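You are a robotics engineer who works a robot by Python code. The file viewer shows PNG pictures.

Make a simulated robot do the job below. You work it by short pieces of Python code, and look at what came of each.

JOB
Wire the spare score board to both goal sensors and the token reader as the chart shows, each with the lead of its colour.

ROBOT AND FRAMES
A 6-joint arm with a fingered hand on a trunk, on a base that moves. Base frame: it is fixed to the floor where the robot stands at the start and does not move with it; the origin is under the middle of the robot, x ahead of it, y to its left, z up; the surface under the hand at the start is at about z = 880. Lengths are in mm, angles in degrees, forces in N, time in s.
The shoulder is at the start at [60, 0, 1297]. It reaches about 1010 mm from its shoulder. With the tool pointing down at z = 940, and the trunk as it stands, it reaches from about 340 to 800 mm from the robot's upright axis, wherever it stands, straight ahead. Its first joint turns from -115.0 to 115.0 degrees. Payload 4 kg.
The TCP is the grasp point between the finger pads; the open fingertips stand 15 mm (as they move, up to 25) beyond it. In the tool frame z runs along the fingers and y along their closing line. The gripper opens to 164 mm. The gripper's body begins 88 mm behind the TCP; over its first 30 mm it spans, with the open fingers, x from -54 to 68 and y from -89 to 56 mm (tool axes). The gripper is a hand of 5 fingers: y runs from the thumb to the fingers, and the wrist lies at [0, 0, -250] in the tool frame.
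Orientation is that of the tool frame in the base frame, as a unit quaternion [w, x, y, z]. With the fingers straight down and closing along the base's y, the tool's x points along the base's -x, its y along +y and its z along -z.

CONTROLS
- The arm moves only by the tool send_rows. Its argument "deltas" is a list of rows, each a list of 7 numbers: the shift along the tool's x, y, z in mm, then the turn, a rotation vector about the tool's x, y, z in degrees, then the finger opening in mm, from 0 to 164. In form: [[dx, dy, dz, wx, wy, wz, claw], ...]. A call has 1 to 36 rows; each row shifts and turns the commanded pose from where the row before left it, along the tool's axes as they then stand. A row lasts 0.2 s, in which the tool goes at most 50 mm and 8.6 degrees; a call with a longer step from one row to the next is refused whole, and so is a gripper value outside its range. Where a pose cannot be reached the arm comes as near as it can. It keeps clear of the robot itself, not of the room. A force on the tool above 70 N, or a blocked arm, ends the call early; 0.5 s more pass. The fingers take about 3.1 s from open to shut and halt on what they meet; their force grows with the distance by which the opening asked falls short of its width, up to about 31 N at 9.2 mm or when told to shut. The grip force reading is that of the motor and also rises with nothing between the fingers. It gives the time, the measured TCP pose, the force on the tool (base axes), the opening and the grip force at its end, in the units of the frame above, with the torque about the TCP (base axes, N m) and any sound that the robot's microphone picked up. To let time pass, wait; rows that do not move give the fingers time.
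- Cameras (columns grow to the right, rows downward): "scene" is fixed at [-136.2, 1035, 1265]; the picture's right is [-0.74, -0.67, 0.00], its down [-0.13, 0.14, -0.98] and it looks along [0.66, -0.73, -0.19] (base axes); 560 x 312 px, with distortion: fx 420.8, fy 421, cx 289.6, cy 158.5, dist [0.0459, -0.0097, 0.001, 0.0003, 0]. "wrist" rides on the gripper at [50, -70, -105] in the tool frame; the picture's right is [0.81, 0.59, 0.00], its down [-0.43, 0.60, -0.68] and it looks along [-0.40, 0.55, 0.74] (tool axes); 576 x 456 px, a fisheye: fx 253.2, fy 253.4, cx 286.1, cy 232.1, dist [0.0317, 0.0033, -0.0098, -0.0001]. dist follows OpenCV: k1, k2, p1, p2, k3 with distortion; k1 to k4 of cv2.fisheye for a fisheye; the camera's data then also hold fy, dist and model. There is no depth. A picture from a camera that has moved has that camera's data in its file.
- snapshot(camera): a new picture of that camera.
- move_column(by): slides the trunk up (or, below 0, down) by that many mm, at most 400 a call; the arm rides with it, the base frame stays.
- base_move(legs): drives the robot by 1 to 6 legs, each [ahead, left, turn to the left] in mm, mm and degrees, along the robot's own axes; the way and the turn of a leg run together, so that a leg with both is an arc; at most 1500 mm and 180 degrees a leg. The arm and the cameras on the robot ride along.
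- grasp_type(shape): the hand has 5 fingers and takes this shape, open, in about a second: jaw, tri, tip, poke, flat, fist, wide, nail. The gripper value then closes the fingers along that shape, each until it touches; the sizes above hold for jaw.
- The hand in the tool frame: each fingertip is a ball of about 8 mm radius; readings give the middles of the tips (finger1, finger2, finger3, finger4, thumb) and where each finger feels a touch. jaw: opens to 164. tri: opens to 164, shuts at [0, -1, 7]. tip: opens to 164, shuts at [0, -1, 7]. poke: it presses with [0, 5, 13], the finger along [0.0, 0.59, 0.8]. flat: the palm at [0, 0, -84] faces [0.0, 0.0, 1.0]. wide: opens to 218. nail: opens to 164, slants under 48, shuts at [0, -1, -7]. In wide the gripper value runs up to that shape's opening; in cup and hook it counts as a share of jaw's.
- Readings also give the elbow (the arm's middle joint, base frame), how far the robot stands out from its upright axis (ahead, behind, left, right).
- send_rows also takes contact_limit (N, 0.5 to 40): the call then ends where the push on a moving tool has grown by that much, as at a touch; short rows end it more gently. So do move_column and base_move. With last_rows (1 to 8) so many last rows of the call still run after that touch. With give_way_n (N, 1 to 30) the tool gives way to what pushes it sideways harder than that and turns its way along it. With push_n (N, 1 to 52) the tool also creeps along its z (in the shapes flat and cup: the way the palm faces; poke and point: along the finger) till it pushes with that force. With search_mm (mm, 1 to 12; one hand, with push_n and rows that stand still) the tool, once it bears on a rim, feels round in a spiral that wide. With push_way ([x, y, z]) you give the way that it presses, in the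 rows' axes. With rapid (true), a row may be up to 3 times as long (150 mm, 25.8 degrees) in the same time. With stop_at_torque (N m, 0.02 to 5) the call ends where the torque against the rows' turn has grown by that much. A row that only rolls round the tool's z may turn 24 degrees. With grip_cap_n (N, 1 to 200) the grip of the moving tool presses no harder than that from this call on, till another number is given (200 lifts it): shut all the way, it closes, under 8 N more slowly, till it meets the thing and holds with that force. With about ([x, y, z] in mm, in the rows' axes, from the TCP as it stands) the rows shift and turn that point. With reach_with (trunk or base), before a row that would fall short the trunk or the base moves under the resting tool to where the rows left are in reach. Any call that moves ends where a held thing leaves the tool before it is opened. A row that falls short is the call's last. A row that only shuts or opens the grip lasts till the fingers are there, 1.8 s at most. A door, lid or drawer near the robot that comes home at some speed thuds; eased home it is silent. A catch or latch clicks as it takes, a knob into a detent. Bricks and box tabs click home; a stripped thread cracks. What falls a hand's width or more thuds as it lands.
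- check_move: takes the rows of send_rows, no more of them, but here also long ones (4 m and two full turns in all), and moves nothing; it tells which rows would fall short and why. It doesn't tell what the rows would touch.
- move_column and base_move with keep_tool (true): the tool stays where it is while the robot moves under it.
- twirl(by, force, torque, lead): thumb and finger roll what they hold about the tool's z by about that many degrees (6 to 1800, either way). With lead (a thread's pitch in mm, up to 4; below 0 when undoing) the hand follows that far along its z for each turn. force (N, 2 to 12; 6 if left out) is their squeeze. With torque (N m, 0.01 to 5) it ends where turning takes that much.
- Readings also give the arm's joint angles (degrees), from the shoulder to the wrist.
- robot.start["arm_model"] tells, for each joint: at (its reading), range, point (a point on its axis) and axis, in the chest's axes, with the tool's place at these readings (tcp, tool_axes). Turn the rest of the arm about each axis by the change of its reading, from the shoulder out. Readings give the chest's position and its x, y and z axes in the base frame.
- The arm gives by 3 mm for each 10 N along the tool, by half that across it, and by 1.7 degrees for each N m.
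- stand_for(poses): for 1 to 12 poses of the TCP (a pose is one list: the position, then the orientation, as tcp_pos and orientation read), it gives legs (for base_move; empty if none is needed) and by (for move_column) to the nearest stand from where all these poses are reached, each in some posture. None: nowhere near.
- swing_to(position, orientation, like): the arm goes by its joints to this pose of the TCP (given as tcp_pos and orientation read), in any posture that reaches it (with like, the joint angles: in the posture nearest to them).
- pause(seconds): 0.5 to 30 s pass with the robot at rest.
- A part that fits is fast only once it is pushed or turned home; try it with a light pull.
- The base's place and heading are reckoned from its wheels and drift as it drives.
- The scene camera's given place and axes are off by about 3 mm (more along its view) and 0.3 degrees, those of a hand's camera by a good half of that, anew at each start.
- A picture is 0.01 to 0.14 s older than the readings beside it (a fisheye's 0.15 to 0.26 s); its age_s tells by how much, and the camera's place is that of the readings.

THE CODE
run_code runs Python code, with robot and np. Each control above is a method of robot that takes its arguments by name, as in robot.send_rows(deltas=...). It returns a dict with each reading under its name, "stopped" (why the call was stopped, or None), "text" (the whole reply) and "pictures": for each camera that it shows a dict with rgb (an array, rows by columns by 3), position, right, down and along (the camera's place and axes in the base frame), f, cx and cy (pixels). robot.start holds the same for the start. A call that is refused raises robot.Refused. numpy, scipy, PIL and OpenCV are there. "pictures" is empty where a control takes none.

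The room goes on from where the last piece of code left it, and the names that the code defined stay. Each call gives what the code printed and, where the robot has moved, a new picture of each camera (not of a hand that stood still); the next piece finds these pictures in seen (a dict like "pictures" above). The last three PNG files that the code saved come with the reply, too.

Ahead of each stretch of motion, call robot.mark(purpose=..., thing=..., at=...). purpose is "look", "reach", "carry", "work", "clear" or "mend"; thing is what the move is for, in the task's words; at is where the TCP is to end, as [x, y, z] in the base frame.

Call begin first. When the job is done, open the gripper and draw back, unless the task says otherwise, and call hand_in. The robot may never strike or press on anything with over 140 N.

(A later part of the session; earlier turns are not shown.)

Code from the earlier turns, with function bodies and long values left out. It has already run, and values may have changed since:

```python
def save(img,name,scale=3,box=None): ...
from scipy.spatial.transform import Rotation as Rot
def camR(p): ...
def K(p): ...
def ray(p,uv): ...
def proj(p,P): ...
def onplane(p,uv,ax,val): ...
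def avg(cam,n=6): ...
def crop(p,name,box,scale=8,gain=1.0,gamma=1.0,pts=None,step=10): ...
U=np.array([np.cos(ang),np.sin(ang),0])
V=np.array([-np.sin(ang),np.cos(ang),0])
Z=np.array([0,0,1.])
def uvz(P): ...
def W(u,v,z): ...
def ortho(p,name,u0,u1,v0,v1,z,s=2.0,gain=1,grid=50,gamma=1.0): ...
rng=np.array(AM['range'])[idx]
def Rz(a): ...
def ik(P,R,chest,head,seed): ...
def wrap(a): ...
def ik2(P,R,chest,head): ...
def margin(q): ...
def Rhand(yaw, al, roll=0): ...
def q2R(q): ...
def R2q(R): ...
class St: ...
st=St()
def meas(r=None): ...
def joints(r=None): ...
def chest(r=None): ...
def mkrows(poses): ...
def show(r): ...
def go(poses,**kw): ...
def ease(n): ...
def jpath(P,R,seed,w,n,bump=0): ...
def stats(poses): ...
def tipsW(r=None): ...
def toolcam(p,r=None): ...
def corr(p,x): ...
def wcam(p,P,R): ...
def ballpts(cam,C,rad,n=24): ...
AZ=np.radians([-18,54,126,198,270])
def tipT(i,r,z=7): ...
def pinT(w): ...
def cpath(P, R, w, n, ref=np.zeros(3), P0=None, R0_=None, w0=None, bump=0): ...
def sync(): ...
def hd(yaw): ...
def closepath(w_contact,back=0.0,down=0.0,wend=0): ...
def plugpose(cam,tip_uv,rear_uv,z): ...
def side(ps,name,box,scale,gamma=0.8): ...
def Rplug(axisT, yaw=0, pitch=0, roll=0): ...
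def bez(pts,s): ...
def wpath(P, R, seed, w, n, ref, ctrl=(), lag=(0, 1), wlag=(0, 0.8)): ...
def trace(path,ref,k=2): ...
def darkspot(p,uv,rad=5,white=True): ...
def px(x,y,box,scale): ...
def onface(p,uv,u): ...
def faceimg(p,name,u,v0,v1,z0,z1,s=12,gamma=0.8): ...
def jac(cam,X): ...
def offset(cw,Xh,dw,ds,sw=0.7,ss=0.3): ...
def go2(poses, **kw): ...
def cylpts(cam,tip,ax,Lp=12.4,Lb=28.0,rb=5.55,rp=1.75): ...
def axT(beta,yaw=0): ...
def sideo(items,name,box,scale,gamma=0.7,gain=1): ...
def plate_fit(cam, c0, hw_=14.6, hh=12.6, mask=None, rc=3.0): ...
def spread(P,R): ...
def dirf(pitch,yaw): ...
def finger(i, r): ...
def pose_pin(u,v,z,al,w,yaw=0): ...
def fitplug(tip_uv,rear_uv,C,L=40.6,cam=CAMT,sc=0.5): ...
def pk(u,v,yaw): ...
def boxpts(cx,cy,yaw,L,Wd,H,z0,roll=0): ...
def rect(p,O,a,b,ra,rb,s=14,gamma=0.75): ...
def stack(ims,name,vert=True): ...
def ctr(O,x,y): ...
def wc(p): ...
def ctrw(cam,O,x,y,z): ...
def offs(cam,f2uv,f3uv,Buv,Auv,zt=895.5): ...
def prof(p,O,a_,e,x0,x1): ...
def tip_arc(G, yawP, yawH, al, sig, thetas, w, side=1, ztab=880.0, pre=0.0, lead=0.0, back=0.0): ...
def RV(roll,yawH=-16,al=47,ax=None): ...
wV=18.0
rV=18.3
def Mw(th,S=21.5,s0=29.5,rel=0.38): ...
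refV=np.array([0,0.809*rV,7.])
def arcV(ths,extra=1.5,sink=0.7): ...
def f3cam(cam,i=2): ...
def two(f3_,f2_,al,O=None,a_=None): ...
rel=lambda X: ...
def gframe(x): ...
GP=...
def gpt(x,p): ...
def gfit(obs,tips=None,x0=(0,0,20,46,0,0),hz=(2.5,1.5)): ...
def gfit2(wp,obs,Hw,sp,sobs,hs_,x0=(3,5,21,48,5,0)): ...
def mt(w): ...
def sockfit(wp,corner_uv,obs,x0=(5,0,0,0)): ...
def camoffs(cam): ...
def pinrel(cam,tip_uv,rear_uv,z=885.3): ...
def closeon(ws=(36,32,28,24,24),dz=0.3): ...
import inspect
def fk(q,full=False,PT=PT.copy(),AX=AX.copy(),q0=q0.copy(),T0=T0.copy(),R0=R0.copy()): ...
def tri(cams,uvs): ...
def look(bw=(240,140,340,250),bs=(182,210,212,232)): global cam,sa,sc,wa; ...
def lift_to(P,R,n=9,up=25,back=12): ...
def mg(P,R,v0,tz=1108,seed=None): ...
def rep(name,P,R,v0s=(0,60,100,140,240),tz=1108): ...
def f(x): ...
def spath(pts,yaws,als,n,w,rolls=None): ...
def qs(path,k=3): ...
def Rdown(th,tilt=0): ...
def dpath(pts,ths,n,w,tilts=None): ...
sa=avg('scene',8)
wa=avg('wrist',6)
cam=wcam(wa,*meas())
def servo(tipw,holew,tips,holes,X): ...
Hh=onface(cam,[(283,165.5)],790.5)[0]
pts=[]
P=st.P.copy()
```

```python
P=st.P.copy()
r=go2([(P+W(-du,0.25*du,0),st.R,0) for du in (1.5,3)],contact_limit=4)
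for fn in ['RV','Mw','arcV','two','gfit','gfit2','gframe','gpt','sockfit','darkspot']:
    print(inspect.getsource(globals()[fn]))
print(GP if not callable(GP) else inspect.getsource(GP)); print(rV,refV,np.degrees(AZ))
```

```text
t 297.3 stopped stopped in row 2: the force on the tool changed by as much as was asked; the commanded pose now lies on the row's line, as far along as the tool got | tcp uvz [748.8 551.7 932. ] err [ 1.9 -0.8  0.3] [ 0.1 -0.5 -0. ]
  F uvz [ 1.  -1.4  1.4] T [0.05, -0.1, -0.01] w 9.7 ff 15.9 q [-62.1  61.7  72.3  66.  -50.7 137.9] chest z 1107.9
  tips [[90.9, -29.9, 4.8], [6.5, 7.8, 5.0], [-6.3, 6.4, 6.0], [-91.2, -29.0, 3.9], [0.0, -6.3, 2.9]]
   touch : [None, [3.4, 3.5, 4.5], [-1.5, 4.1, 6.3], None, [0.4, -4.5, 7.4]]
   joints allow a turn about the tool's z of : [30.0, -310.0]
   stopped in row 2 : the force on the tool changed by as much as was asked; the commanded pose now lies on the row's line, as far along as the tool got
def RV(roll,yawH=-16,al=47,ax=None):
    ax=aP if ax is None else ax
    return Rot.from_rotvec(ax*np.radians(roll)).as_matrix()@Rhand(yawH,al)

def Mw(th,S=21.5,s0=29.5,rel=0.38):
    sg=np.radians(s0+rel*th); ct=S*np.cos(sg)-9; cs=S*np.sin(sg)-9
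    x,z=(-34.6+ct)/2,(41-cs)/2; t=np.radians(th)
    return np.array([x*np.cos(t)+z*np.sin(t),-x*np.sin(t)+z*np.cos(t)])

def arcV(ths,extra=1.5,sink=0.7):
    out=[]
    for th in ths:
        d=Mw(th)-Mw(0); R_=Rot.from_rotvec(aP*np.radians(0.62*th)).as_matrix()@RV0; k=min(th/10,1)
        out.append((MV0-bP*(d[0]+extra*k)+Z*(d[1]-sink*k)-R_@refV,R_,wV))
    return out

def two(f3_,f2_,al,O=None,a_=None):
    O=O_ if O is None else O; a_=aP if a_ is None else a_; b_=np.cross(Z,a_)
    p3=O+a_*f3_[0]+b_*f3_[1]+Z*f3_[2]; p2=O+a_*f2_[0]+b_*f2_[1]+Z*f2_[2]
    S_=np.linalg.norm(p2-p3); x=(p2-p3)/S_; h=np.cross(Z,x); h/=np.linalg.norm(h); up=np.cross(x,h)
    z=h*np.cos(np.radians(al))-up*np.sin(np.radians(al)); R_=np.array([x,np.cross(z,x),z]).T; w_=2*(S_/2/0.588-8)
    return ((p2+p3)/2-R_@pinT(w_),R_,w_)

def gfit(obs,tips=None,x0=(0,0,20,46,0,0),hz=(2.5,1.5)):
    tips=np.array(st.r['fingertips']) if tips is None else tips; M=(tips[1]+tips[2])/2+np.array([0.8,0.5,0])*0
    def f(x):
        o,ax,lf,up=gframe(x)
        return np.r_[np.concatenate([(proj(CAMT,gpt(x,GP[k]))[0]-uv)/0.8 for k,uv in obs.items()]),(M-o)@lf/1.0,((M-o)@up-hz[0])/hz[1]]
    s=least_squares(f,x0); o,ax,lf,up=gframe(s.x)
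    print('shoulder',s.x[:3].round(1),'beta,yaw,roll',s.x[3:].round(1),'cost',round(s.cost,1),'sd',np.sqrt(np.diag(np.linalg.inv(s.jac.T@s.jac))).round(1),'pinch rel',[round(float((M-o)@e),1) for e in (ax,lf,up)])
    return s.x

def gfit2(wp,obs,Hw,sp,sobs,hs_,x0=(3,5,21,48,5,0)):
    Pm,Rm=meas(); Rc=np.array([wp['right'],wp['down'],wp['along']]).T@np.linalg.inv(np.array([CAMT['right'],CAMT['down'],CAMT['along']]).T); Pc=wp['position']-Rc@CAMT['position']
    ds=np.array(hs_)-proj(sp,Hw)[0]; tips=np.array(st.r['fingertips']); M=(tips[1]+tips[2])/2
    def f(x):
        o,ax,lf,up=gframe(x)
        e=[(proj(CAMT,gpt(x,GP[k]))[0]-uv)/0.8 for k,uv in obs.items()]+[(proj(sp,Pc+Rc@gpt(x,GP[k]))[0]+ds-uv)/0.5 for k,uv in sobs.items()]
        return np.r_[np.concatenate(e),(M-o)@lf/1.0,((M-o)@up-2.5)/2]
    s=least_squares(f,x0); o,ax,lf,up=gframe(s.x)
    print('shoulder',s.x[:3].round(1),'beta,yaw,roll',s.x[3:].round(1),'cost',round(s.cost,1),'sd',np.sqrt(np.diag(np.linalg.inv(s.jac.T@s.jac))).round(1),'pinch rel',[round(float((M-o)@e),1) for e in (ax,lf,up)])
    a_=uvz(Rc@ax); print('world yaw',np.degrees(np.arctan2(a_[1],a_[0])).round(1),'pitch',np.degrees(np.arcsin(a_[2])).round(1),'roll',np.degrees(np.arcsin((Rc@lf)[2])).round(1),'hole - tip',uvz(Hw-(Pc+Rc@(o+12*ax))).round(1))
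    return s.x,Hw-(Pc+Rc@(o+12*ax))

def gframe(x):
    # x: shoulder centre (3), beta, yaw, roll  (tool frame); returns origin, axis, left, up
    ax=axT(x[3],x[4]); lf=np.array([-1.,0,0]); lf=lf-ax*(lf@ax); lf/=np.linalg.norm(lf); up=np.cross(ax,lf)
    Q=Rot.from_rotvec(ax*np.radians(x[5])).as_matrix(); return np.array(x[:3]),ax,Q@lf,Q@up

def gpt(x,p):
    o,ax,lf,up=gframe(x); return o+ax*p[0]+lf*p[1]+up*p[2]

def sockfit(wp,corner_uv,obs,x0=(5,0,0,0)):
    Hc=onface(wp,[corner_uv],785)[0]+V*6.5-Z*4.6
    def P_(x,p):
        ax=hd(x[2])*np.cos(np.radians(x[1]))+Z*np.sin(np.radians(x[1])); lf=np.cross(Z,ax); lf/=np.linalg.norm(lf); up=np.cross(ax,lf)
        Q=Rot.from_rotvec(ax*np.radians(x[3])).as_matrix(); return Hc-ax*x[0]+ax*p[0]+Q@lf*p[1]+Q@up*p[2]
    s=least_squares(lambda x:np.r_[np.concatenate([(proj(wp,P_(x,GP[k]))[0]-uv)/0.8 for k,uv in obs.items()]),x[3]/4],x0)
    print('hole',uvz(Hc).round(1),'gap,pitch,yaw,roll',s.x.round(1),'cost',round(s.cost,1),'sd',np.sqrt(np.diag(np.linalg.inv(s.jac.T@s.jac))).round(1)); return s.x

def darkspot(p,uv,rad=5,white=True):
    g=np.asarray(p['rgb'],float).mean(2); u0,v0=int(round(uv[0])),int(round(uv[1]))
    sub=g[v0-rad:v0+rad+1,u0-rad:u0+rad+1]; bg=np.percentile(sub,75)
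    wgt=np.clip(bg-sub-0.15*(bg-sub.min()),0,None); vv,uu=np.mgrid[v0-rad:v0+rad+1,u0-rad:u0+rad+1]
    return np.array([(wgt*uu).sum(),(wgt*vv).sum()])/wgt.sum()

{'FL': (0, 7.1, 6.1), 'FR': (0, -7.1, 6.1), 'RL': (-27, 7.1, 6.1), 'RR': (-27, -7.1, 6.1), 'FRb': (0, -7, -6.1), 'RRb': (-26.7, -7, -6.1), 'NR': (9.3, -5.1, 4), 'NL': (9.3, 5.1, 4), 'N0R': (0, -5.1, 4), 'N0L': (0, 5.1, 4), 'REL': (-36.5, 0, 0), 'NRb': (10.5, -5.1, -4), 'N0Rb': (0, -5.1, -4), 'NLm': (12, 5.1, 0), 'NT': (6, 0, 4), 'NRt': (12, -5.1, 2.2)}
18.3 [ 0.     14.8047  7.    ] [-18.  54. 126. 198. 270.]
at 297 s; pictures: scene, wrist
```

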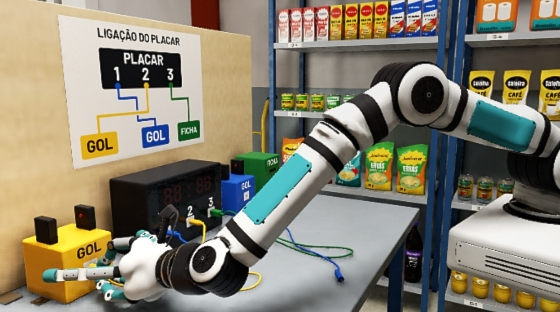

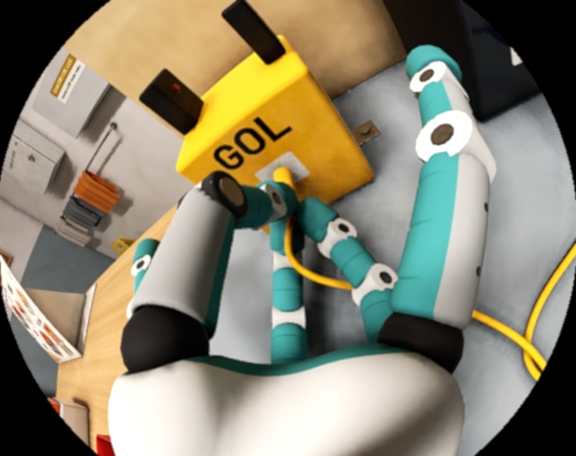

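```python
import inspect
sync()
print(uvz(st.P), st.w)
```

```text
[748.81167926 551.65470994 932.        ] 0
at 297 s; pictures: none, as the robot has not moved
```

```python
look(bw=(200,100,400,330),bs=(130,160,300,260))
crop(sa,'s.png',(100,140,340,280),scale=6,gamma=0.75)
crop(wa,'w.png',(0,0,576,456),scale=2,gamma=0.7,step=50)
print(st.r['fingertips'], st.r['width'], uvz(st.r['ft_force']))
print(wV,rV,refV)
```

```text
[array([752. , 545.2, 923.3]), array([753.3, 557.9, 924.5]), array([753. , 551.7, 937.5])]
[[90.9, -29.9, 4.8], [6.5, 7.8, 5.0], [-6.3, 6.4, 6.0], [-91.2, -29.0, 3.9], [0.0, -6.3, 2.9]] 9.7 [ 0.95211452 -1.41190578  1.4       ]
18.0 18.3 [ 0.     14.8047  7.    ]
at 297 s; pictures: s.png, w.png
```

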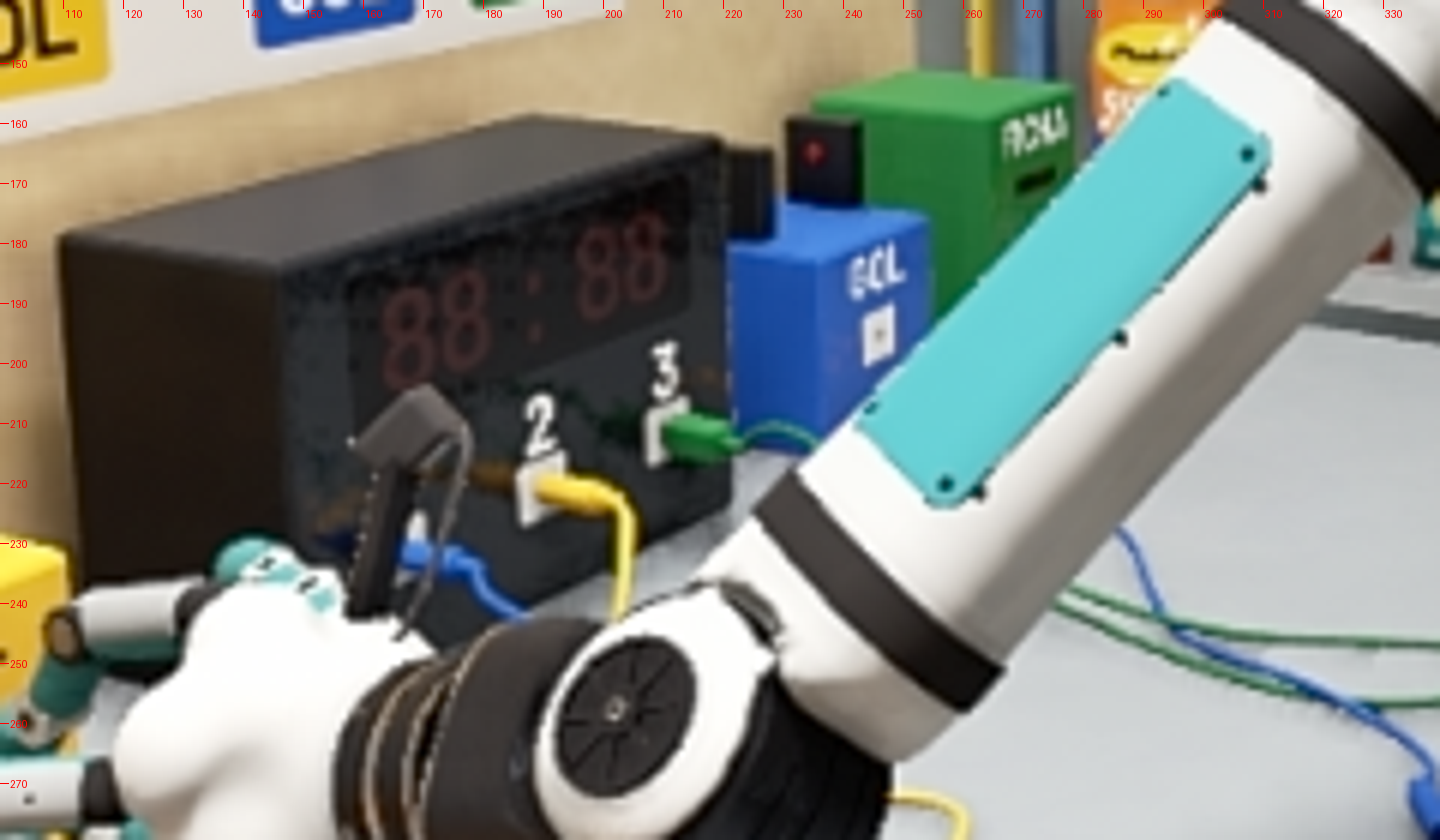

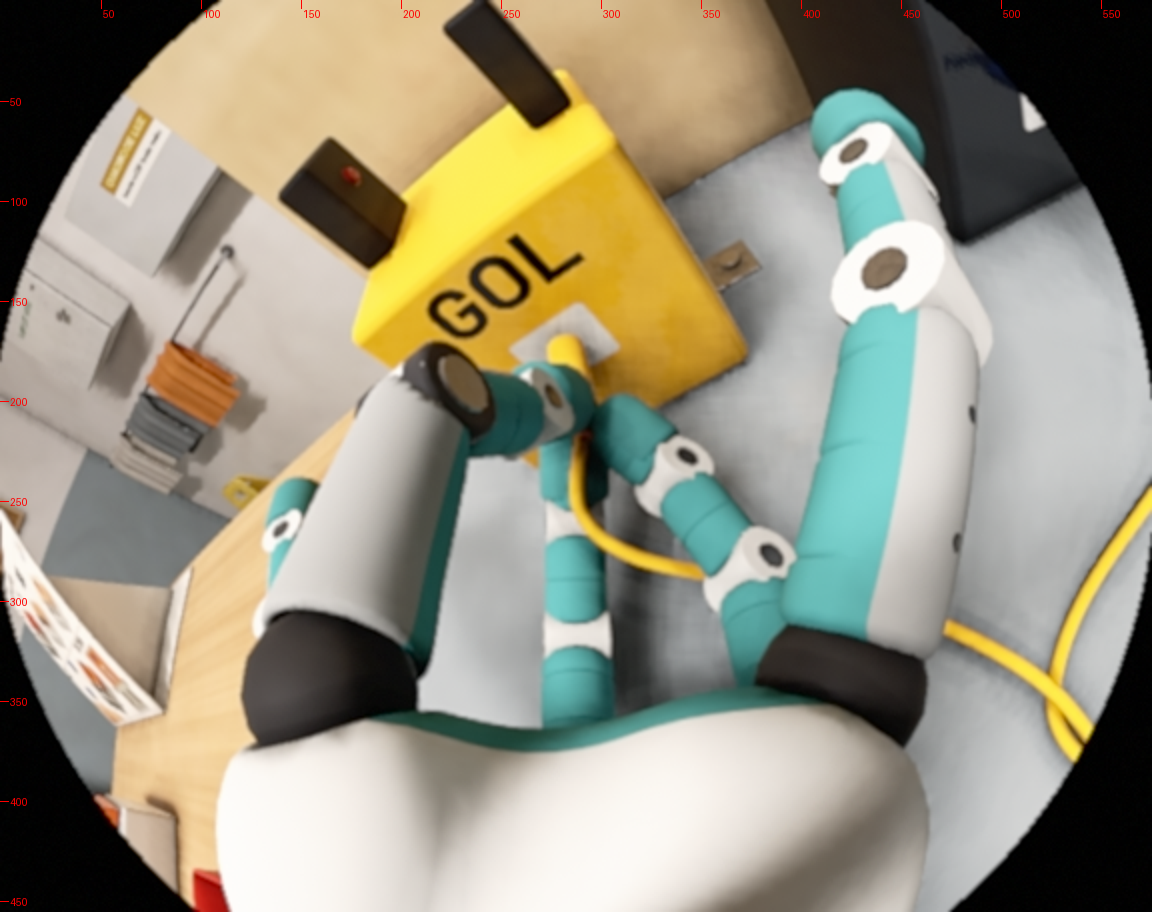

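```python
R=st.R.copy(); P=st.P.copy()
Pe=W(672,520,1000)
robot.mark(purpose='clear',thing='yellow lead',at=[float(x) for x in Pe])
path=[(P,R,22),(P-U*3,R,34),(P-U*10+Z*1,R,46)]
a=P-U*10+Z*1
Re=Rhand(-3,28)
rv=Rot.from_matrix(Re@R.T).as_rotvec()
for s in ease(8):
    path.append((bez([a,a-U*35+Z*4,Pe-Z*30+V*20,Pe],s),Rot.from_rotvec(rv*s).as_matrix()@R,46))
stats(path); qs(path); trace(path,np.zeros(3),1)
print(robot.check_move(deltas=mkrows(path))['text'][:400])
```

```text
n 11 max step 18.3 2.6
[-63.  61.  74.  66. -51. 139.] 30 0.0
[-65.  55.  81.  73. -50. 135.] 31 0.0
[-65.  44.  88.  86. -45. 125.] 36 0.0
[-64.  41.  89.  91. -44. 120.] 37 0.0
least 30
[749. 552. 932.] dip 13.0 yaw -0.0 roll 0.0 f1 [746. 438. 970.] f4 [746. 665. 970.] 22
[746. 552. 932.] dip 13.0 yaw -0.0 roll 0.0 f1 [743. 438. 970.] f4 [743. 665. 970.] 34
[739. 552. 933.] dip 13.0 yaw -0.0 roll 0.0 f1 [736. 438. 971.] f4 [736. 665. 971.] 46
[734. 552. 934.] dip 13.0 yaw -0.0 roll -0.0 f1 [732. 438. 972.] f4 [732. 665. 972.] 46
[722. 551. 937.] dip 15.0 yaw -1.0 roll -0.0 f1 [720. 438. 976.] f4 [722. 664. 976.] 46
[706. 548. 945.] dip 18.0 yaw -1.0 roll -0.0 f1 [705. 435. 984.] f4 [709. 661. 984.] 46
[692. 543. 957.] dip 20.0 yaw -1.0 roll -0.0 f1 [692. 430. 995.] f4 [698. 656. 995.] 46
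[682. 537. 970.] dip 23.0 yaw -2.0 roll -0.0 f1 [ 682.  424. 1008.] f4 [ 690.  650. 1009.] 46
[675. 529. 985.] dip 25.0 yaw -2.0 roll -0.0 f1 [ 675.  416. 1023.] f4 [ 685.  642. 1023.] 46
[672. 522. 996.] dip 27.0 yaw -3.0 roll -0.0 f1 [ 674.  409. 1034.] f4 [ 685.  635. 1034.] 46
[ 672.  520. 1000.] dip 28.0 yaw -3.0 roll 0.0 f1 [ 674.  407. 1038.] f4 [ 685.  633. 1038.] 46
every row is in reach
fingertips at the last pose, as now bent (base frame): [[543.0, 599.0, 1025.0], [508.0, 678.0, 991.0], [507.0, 690.0, 991.0], [503.0, 776.0, 1024.0], [512.0, 685.0, 1005.0]]
at 297 s; pictures: scene, wrist
```

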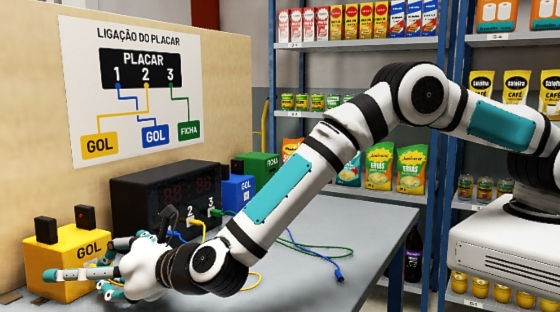

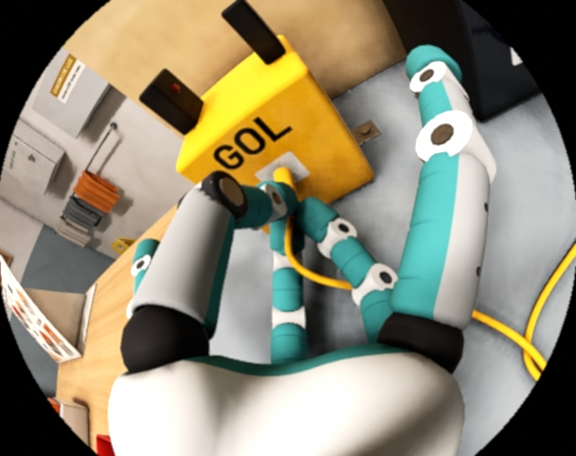

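```python
import linecache
ks=[k for k in linecache.cache if 'py' not in k[-3:]]
print(len(ks),ks[:3],ks[-3:])
for yaw in (-10,-14,-20):
    Pg,Rg,_=pose_pin(712,137,891,44.5,46,yaw)
    c,h=chest(); qa,qb,e=ik2(Pg,Rg,c,h); print(yaw,qa.round(0),qb.round(0),'f4',uvz(Pg+Rg@tipT(3,119,-11)).round(0),'f1',uvz(Pg+Rg@tipT(0,119,-11)).round(0))
print(rng)
```

```text
226 ['code0', 'code1', 'code2'] ['code223', 'code224', 'code225']
-10 [ -25.   32.  110. -114.   15.  -51.] [-25.  32. 110.  66. -15. 129.] f4 [762. 243. 948.] f1 [722.  20. 948.]
-14 [ -26.   33.  109. -105.   18.  -56.] [-26.  33. 109.  75. -18. 124.] f4 [769. 239. 948.] f1 [714.  20. 948.]
-20 [-28.  34. 108. -95.  23. -61.] [-28.  34. 108.  85. -23. 119.] f4 [779. 233. 948.] f1 [702.  20. 948.]
[[-112.  112.]
 [ -18.  155.]
 [   2.  147.]
 [-164.  164.]
 [ -81.   81.]
 [-172.  172.]]
at 297 s; pictures: none, as the robot has not moved
```

```python
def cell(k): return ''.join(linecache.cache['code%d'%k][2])
hits=[k for k in range(226) if 'code%d'%k in linecache.cache and ('arcV' in cell(k) or 'two(' in cell(k) or 'RV(' in cell(k))]
print(hits)
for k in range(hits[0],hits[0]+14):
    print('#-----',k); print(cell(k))
```

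```text
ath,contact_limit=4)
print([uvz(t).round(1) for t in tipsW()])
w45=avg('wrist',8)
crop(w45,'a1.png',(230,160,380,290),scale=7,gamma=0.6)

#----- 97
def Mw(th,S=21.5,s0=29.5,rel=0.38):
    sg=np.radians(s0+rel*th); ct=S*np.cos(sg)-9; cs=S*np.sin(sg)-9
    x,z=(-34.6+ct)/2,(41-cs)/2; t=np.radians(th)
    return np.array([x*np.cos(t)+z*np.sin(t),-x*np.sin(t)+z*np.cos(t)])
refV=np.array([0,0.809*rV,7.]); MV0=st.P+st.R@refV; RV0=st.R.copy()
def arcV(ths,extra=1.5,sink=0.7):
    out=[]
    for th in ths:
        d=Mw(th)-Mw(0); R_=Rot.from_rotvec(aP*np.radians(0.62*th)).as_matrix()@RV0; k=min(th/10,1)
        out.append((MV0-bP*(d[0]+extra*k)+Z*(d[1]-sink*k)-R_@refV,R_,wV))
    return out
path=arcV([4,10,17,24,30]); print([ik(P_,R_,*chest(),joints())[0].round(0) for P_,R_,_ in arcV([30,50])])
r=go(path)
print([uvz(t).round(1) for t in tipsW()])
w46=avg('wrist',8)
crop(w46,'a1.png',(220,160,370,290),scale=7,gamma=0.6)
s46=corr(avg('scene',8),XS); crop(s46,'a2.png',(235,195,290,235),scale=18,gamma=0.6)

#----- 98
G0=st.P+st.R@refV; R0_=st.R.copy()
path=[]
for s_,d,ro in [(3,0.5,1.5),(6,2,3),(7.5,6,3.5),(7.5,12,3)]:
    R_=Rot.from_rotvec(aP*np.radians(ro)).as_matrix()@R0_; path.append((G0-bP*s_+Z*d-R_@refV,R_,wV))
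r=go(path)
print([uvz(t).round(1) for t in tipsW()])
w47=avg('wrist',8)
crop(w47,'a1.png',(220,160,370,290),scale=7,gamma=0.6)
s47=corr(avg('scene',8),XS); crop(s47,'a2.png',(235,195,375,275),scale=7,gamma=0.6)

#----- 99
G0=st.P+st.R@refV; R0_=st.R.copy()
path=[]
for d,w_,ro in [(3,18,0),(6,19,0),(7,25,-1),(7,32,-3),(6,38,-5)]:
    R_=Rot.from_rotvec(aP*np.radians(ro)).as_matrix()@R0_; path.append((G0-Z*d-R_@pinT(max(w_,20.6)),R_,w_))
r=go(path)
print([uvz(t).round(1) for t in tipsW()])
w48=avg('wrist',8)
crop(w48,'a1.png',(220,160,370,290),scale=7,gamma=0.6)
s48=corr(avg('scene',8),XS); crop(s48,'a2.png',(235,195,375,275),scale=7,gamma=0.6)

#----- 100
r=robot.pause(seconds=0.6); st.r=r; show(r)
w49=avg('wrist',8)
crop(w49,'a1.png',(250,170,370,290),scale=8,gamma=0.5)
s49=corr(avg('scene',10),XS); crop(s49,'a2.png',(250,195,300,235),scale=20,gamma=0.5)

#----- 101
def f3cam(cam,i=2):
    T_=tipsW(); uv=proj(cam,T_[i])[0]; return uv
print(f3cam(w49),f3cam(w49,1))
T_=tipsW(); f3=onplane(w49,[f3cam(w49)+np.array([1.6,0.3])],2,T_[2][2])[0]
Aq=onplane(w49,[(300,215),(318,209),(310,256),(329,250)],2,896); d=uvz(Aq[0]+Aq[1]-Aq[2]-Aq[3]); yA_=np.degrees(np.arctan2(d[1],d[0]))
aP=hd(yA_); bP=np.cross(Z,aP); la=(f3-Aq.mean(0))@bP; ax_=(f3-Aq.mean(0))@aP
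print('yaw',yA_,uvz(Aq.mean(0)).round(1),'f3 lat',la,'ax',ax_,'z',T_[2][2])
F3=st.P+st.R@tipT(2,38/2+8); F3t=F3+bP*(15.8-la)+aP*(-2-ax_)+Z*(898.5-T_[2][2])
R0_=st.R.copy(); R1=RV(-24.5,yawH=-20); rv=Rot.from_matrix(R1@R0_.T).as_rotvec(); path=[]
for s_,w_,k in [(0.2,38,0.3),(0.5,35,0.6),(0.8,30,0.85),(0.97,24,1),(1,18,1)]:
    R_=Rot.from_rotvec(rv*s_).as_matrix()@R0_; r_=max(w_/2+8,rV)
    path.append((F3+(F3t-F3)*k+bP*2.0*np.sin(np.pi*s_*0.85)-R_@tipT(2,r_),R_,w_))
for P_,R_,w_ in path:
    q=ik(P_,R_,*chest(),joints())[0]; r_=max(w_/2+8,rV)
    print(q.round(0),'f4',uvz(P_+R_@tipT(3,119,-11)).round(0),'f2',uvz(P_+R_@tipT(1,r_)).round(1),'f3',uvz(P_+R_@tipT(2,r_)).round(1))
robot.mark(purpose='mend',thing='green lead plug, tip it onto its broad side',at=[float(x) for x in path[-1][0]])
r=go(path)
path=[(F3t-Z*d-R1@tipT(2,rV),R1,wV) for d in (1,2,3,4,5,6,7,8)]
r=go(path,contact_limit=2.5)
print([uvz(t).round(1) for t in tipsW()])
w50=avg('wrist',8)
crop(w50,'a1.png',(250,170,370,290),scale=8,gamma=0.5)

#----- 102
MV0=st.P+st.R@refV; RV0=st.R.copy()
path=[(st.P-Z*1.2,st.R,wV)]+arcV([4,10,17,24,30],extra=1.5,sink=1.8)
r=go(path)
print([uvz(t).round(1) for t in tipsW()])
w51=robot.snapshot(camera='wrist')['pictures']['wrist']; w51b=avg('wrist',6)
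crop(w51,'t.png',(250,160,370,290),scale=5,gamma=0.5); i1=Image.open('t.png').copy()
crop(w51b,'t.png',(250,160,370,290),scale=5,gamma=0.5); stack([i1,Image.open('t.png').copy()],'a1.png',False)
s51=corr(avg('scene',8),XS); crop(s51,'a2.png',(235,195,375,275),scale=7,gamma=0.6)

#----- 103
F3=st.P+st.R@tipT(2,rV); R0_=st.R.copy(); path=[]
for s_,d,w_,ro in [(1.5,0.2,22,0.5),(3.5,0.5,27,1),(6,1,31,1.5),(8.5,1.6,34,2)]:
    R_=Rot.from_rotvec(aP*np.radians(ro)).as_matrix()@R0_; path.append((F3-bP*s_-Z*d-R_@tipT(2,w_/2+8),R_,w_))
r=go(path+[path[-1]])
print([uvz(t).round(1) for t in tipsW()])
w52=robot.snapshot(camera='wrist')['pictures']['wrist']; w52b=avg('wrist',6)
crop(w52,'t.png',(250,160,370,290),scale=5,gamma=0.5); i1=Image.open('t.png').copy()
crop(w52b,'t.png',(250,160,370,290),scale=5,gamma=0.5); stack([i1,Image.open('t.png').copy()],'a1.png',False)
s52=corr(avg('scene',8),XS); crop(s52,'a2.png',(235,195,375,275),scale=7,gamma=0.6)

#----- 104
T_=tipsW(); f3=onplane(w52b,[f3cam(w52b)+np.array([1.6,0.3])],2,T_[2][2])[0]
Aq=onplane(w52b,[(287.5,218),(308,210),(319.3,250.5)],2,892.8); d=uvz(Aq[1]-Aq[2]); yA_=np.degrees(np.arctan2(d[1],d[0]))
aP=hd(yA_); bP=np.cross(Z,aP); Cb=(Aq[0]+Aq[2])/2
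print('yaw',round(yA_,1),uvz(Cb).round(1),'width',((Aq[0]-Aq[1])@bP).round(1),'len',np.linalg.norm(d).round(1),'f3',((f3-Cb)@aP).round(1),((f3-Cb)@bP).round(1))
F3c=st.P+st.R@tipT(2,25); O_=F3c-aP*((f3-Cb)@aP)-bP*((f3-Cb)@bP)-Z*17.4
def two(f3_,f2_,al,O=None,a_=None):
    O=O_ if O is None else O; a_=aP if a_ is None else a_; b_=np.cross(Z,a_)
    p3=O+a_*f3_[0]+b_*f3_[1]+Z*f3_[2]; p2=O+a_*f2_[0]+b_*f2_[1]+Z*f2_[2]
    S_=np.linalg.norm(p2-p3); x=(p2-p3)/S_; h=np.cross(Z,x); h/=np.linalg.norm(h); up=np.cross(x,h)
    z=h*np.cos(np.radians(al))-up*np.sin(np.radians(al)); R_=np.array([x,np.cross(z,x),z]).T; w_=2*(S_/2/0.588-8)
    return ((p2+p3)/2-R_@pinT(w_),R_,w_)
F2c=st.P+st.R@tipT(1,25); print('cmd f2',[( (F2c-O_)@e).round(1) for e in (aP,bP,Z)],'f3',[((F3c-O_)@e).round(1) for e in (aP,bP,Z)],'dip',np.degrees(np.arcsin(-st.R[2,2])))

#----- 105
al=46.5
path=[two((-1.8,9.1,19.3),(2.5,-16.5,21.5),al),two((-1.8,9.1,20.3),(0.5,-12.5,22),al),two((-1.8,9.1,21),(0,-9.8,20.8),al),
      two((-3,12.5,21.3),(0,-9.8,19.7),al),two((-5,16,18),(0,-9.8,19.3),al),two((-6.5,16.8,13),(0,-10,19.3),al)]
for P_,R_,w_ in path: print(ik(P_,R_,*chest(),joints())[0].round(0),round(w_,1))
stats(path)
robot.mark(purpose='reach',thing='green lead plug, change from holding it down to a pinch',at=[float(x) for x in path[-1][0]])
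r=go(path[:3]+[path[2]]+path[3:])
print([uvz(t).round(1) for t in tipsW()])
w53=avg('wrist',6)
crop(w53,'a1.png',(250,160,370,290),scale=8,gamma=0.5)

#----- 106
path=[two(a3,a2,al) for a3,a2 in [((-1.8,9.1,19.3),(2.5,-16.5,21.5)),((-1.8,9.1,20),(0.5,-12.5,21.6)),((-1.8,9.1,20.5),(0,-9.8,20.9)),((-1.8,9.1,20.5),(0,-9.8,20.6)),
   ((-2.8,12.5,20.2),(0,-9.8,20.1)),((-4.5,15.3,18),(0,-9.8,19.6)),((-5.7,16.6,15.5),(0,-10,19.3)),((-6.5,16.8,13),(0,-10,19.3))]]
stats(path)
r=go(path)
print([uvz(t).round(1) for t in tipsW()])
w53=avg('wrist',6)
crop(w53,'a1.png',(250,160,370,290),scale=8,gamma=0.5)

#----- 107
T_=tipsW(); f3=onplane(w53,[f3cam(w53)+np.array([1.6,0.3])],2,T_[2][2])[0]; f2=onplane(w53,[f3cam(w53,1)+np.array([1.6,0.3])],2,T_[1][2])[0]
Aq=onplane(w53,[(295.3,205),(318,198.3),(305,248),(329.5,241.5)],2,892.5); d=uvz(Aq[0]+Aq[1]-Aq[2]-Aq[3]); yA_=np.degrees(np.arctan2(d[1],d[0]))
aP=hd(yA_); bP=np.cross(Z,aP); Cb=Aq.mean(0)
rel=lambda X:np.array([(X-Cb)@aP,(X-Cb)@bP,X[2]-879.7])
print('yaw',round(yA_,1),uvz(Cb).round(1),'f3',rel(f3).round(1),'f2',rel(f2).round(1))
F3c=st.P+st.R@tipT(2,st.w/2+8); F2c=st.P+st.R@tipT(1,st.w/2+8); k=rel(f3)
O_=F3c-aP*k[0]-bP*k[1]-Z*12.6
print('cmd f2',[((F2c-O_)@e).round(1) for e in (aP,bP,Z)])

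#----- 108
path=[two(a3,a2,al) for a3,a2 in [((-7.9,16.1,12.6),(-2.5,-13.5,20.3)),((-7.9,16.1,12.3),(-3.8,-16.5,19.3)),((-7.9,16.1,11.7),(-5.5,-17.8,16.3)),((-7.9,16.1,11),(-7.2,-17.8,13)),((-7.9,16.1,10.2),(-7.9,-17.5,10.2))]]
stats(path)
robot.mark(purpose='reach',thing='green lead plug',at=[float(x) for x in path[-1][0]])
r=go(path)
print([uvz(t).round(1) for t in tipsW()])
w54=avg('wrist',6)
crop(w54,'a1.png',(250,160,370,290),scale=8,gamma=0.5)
at 297 s; pictures: none, as the robot has not moved
```

```python
sync(); R=st.R.copy(); P=st.P.copy(); st.w=0
pre=[(P,R,22),(P-U*3,R,34),(P-U*10+Z*1,R,46)]
Pg,Rg,_=pose_pin(700,140,913,44.5,44,-14)
sv=(st.P.copy(),st.R.copy(),st.w)
st.P,st.R,st.w=pre[-1]
ref=pinT(44); a=st.P+st.R@ref; b=Pg+Rg@ref
path=wpath(Pg,Rg,np.array([-26,33,109,75,-18,124.]),44,24,ref,ctrl=[a-U*70+Z*5,W(630,540,1030),W(640,300,1030),W(670,150,990)])
st.P,st.R,st.w=sv
full=pre+path
stats(full); trace(full,ref,2); print(robot.check_move(deltas=mkrows(full))['text'][:60])
```

```text
q [-63.  61.  74.  66. -51. 139.] -> [-27.  29. 112.  80. -18. 119.] margin 35 0.0
least margin 29
n 27 max step 38.7 3.1
[747. 552. 907.] dip 13.0 yaw -0.0 roll 0.0 f1 [743. 438. 970.] f4 [743. 665. 970.] 34
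[739. 552. 908.] dip 13.0 yaw 0.0 roll 0.0 f1 [735. 439. 972.] f4 [735. 665. 971.] 46
[726. 551. 911.] dip 14.0 yaw 1.0 roll 1.0 f1 [726. 439. 976.] f4 [722. 665. 972.] 46
[704. 547. 922.] dip 17.0 yaw 2.0 roll 2.0 f1 [711. 436. 990.] f4 [699. 662. 982.] 46
[679. 528. 947.] dip 21.0 yaw 4.0 roll 3.0 f1 [ 693.  419. 1016.] f4 [ 674.  644. 1005.] 45
[661. 488. 973.] dip 24.0 yaw 4.0 roll 3.0 f1 [ 680.  379. 1042.] f4 [ 660.  605. 1031.] 45
[653. 429. 992.] dip 27.0 yaw 2.0 roll 3.0 f1 [ 671.  319. 1060.] f4 [ 658.  545. 1050.] 45
[ 652.  356. 1001.] dip 31.0 yaw -1.0 roll 2.0 f1 [ 667.  246. 1067.] f4 [ 667.  472. 1058.] 45
[658. 280. 996.] dip 34.0 yaw -6.0 roll 2.0 f1 [ 667.  168. 1060.] f4 [ 686.  394. 1053.] 44
[669. 212. 979.] dip 37.0 yaw -11.0 roll 1.0 f1 [ 673.   98. 1041.] f4 [ 710.  321. 1036.] 44
[683. 164. 952.] dip 41.0 yaw -14.0 roll 1.0 f1 [ 683.   48. 1012.] f4 [ 734.  269. 1009.] 44
[694. 144. 928.] dip 43.0 yaw -14.0 roll 0.0 f1 [694.  28. 986.] f4 [749. 248. 985.] 44
[699. 140. 915.] dip 44.0 yaw -14.0 roll 0.0 f1 [701.  23. 971.] f4 [756. 243. 971.] 44
every row is in reach
fingertips at the last pose, as now be
at 297 s; pictures: scene, wrist
```

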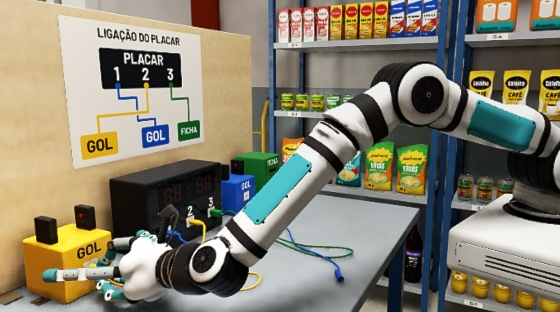

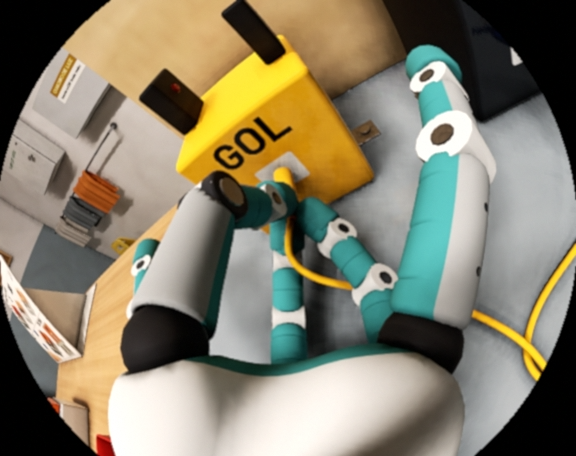

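```python
pre=[(P,R,22),(P-U*3+Z*1,R,34),(P-U*9+Z*3,R,43)]
st.P,st.R,st.w=pre[-1]
a=st.P+st.R@ref
path=wpath(Pg,Rg,np.array([-26,33,109,75,-18,124.]),44,23,ref,ctrl=[a-U*70+Z*12,W(630,540,1030),W(640,300,1030),W(670,150,990)])
st.P,st.R,st.w=sv
robot.mark(purpose='clear',thing='yellow lead',at=[float(x) for x in path[6][0]])
r=go(pre+path,grip_cap_n=200)
look(bw=(200,120,400,300),bs=(215,195,290,240))
crop(wa,'w.png',(200,120,400,300),scale=6,gamma=0.65)
crop(sa,'s.png',(40,180,260,290),scale=6,gamma=0.75)
```

```text
q [-63.  61.  74.  66. -51. 138.] -> [-27.  29. 112.  80. -18. 119.] margin 35 0.0
least margin 29
t 303.4 stopped None | tcp uvz [713.4 137.3 934.7] err [ 1.7  0.2 -0.5] [-0.2  0.2 -0. ]
  F uvz [ 0.2  0.1 -0.6] T [0.0, 0.04, 0.02] w 43.1 ff 0.1 q [-27.2  28.7 111.9  80.7 -18.1 118.1] chest z 1108.1
  tips [[113.1, -36.9, -10.8], [17.2, 24.1, 6.1], [-17.6, 24.8, 5.9], [-112.7, -35.9, -9.4], [0.3, -30.2, 7.0]]
   joints allow a turn about the tool's z of : [50.0, -290.0]
[array([696.9, 123.6, 913.4]), array([704.7, 157.5, 912.9]), array([738.8, 130.7, 951.2])]
at 303 s; pictures: scene, wrist, w.png, s.png
```

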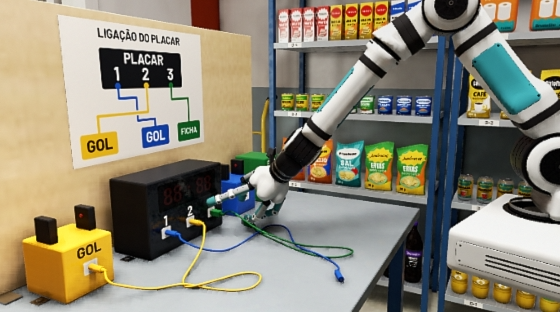

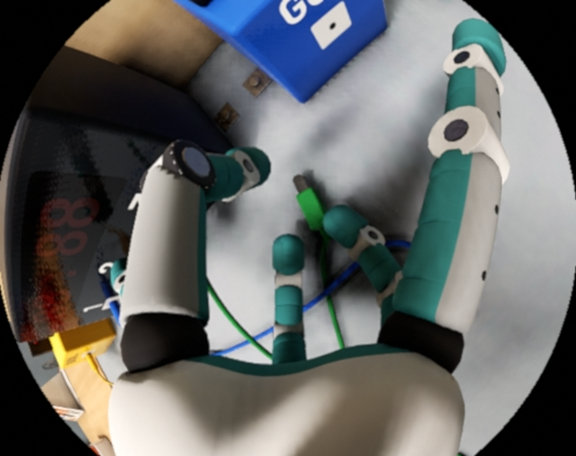

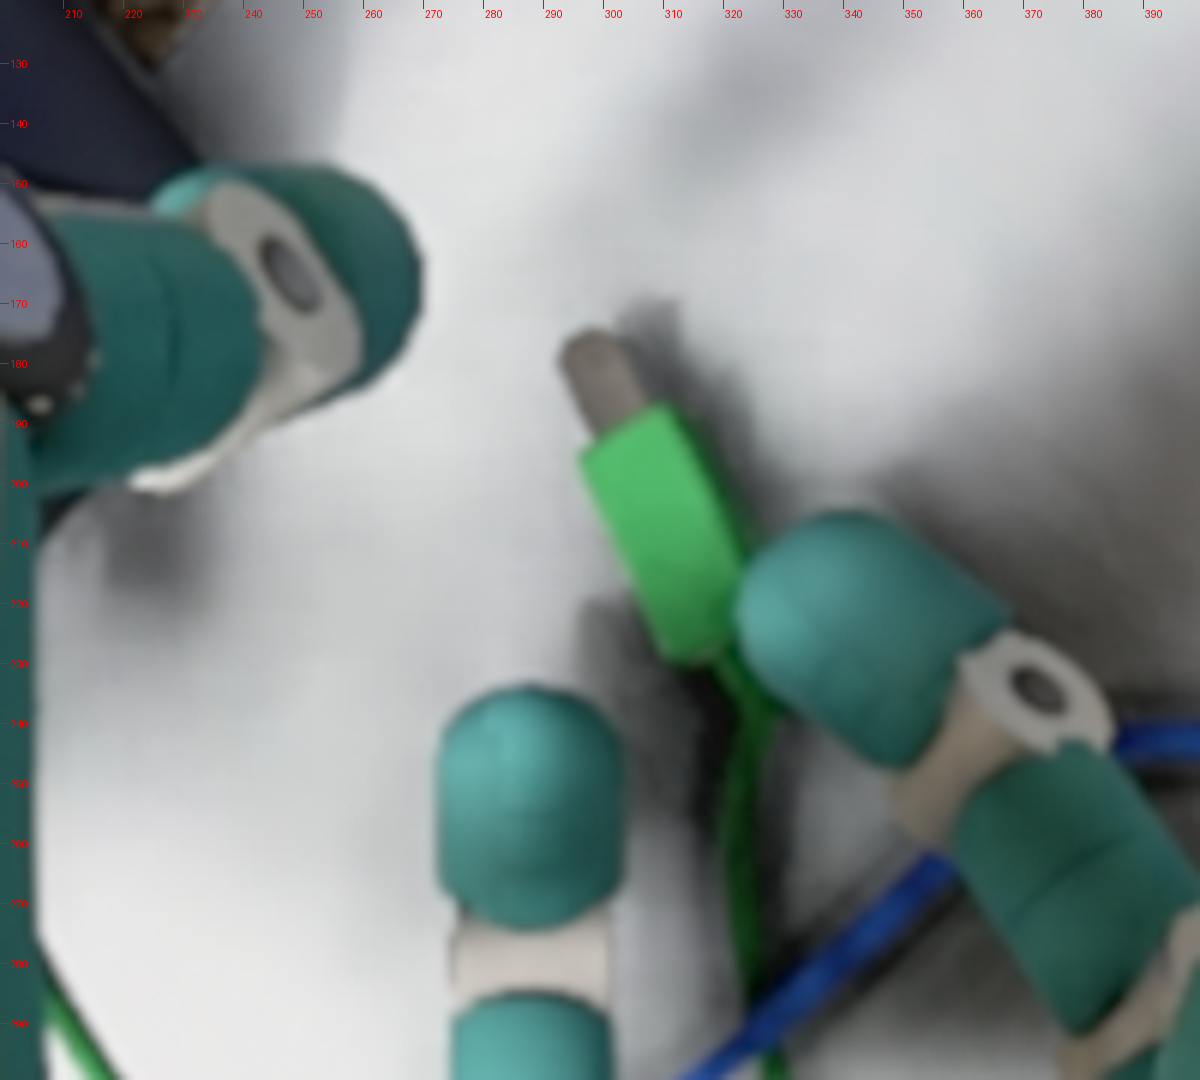

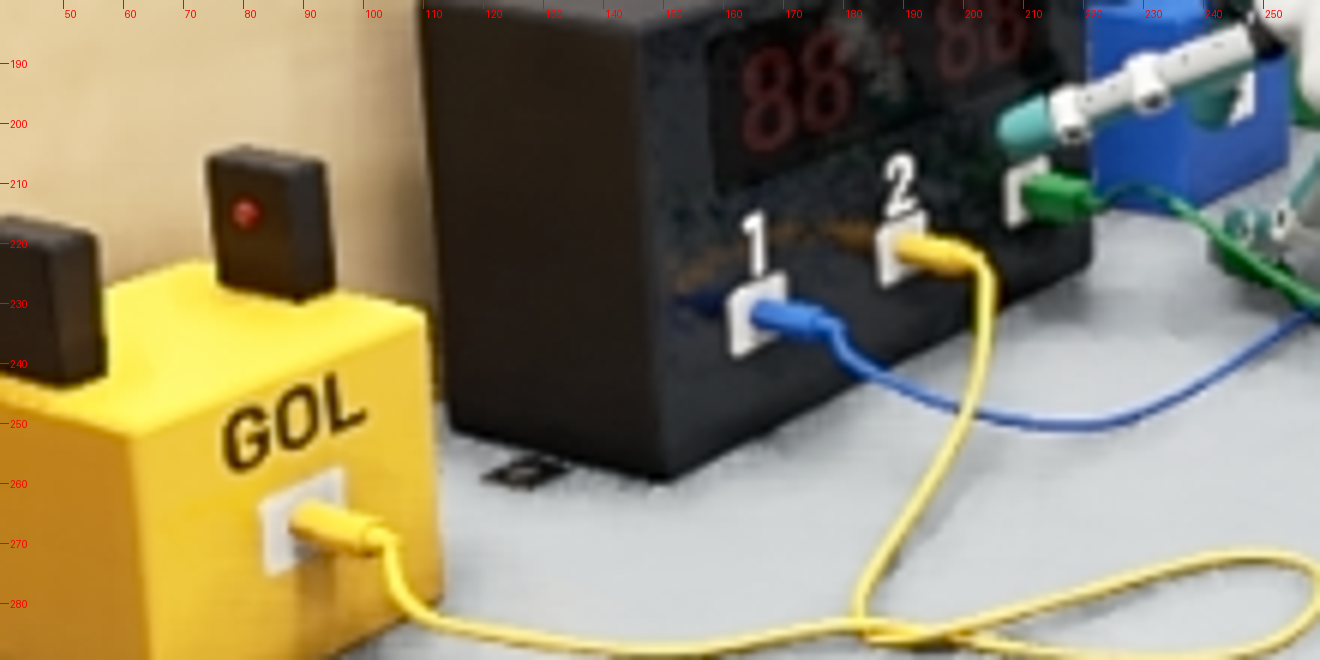

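```python
crop(wa,'w.png',(280,165,345,250),scale=13,gamma=0.7,step=5)
off=camoffs(cam); print(uvz(off).round(1))
Aq=onplane(cam,[(295.8,195),(310.3,186.5),(309.7,229.7)],2,894.3)
print([uvz(x).round(1) for x in Aq]); d=uvz(Aq[0]-Aq[2]); print('yaw',np.degrees(np.arctan2(d[1],d[0])),np.linalg.norm(d),np.linalg.norm(Aq[0]-Aq[1]))
N=onplane(cam,[(297.5,176)],2,890)[0]; print(uvz(N).round(1))
ortho(cam,'o.png',640,780,70,200,894,s=7,grid=10,gamma=0.7);
```

```text
[-0.8 -0.7  0. ]
[array([733.3, 135.8, 894.3]), array([730.4, 124. , 894.3]), array([708.3, 143.8, 894.3])]
yaw -17.808393023511265 26.25696065058879 12.106347352501286
[744.3 126.8 890. ]
at 303 s; pictures: w.png, o.png
```

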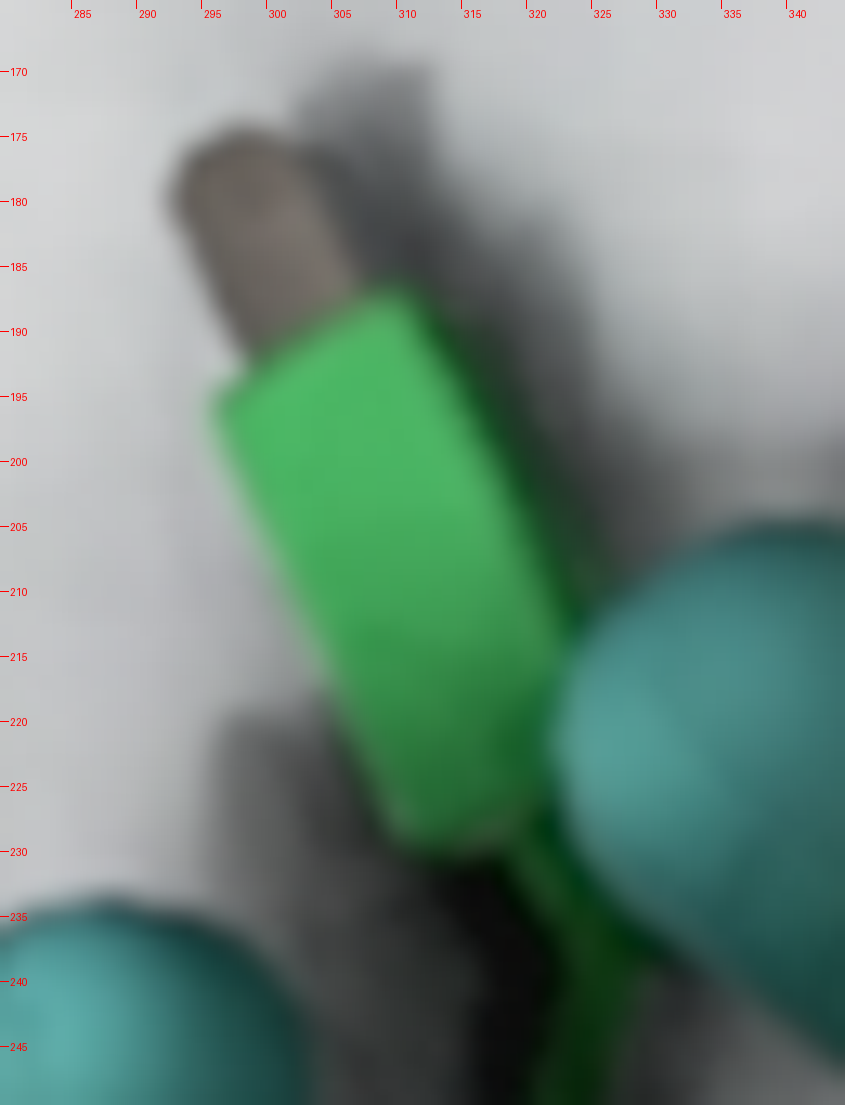

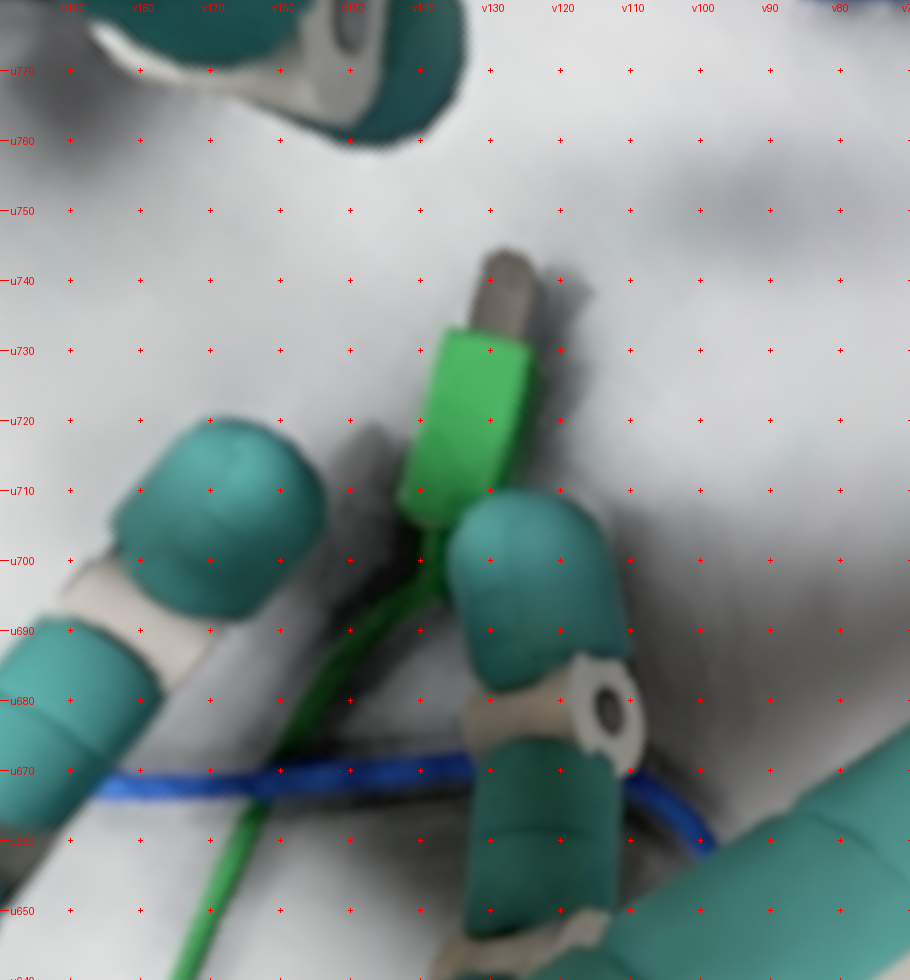

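```python
Pg,Rg,_=pose_pin(715.0,135.4,892.0,45,43,-16.5)
ref=pinT(43); a=st.P+st.R@ref; b=Pg+Rg@ref; rv=Rot.from_matrix(Rg@st.R.T).as_rotvec(); path=[]
for s in ease(6):
    rr=Rot.from_rotvec(rv*s).as_matrix()@st.R
    path.append((bez([a,b+Z*17-U*3,b+Z*8,b],s)-rr@ref,rr,43))
trace(path,ref,2)
robot.mark(purpose='reach',thing='green lead, free plug',at=[float(x) for x in Pg])
r=go(path+[path[-1]])
look(bw=(260,165,370,290),bs=(215,195,290,240))
```

```text
[708. 137. 909.] dip 45.0 yaw -15.0 roll -0.0 f1 [708.  20. 965.] f4 [766. 239. 965.] 43
[714. 135. 899.] dip 45.0 yaw -16.0 roll -0.0 f1 [712.  18. 954.] f4 [774. 236. 954.] 43
[715. 135. 892.] dip 45.0 yaw -16.0 roll 0.0 f1 [712.  18. 948.] f4 [776. 235. 948.] 43
t 305.1 stopped None | tcp uvz [727.2 131.9 914. ] err [ 0.8 -0.1  0.2] [0.1 0.2 0.2]
  F uvz [-0.4 -0.7  0. ] T [0.02, -0.03, 0.02] w 43.1 ff 0.0 q [-26.9  32.9 108.3  82.3 -19.1 118.5] chest z 1108.1
  tips [[113.1, -36.9, -10.8], [17.2, 24.1, 6.1], [-17.6, 24.8, 5.9], [-112.7, -35.9, -9.4], [0.3, -30.2, 7.0]]
   joints allow a turn about the tool's z of : [50.0, -290.0]
[array([710.1, 119. , 892.7]), array([719.3, 152.6, 892.4]), array([752.4, 124.2, 930.3])]
at 305 s; pictures: scene, wrist, w.png
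```

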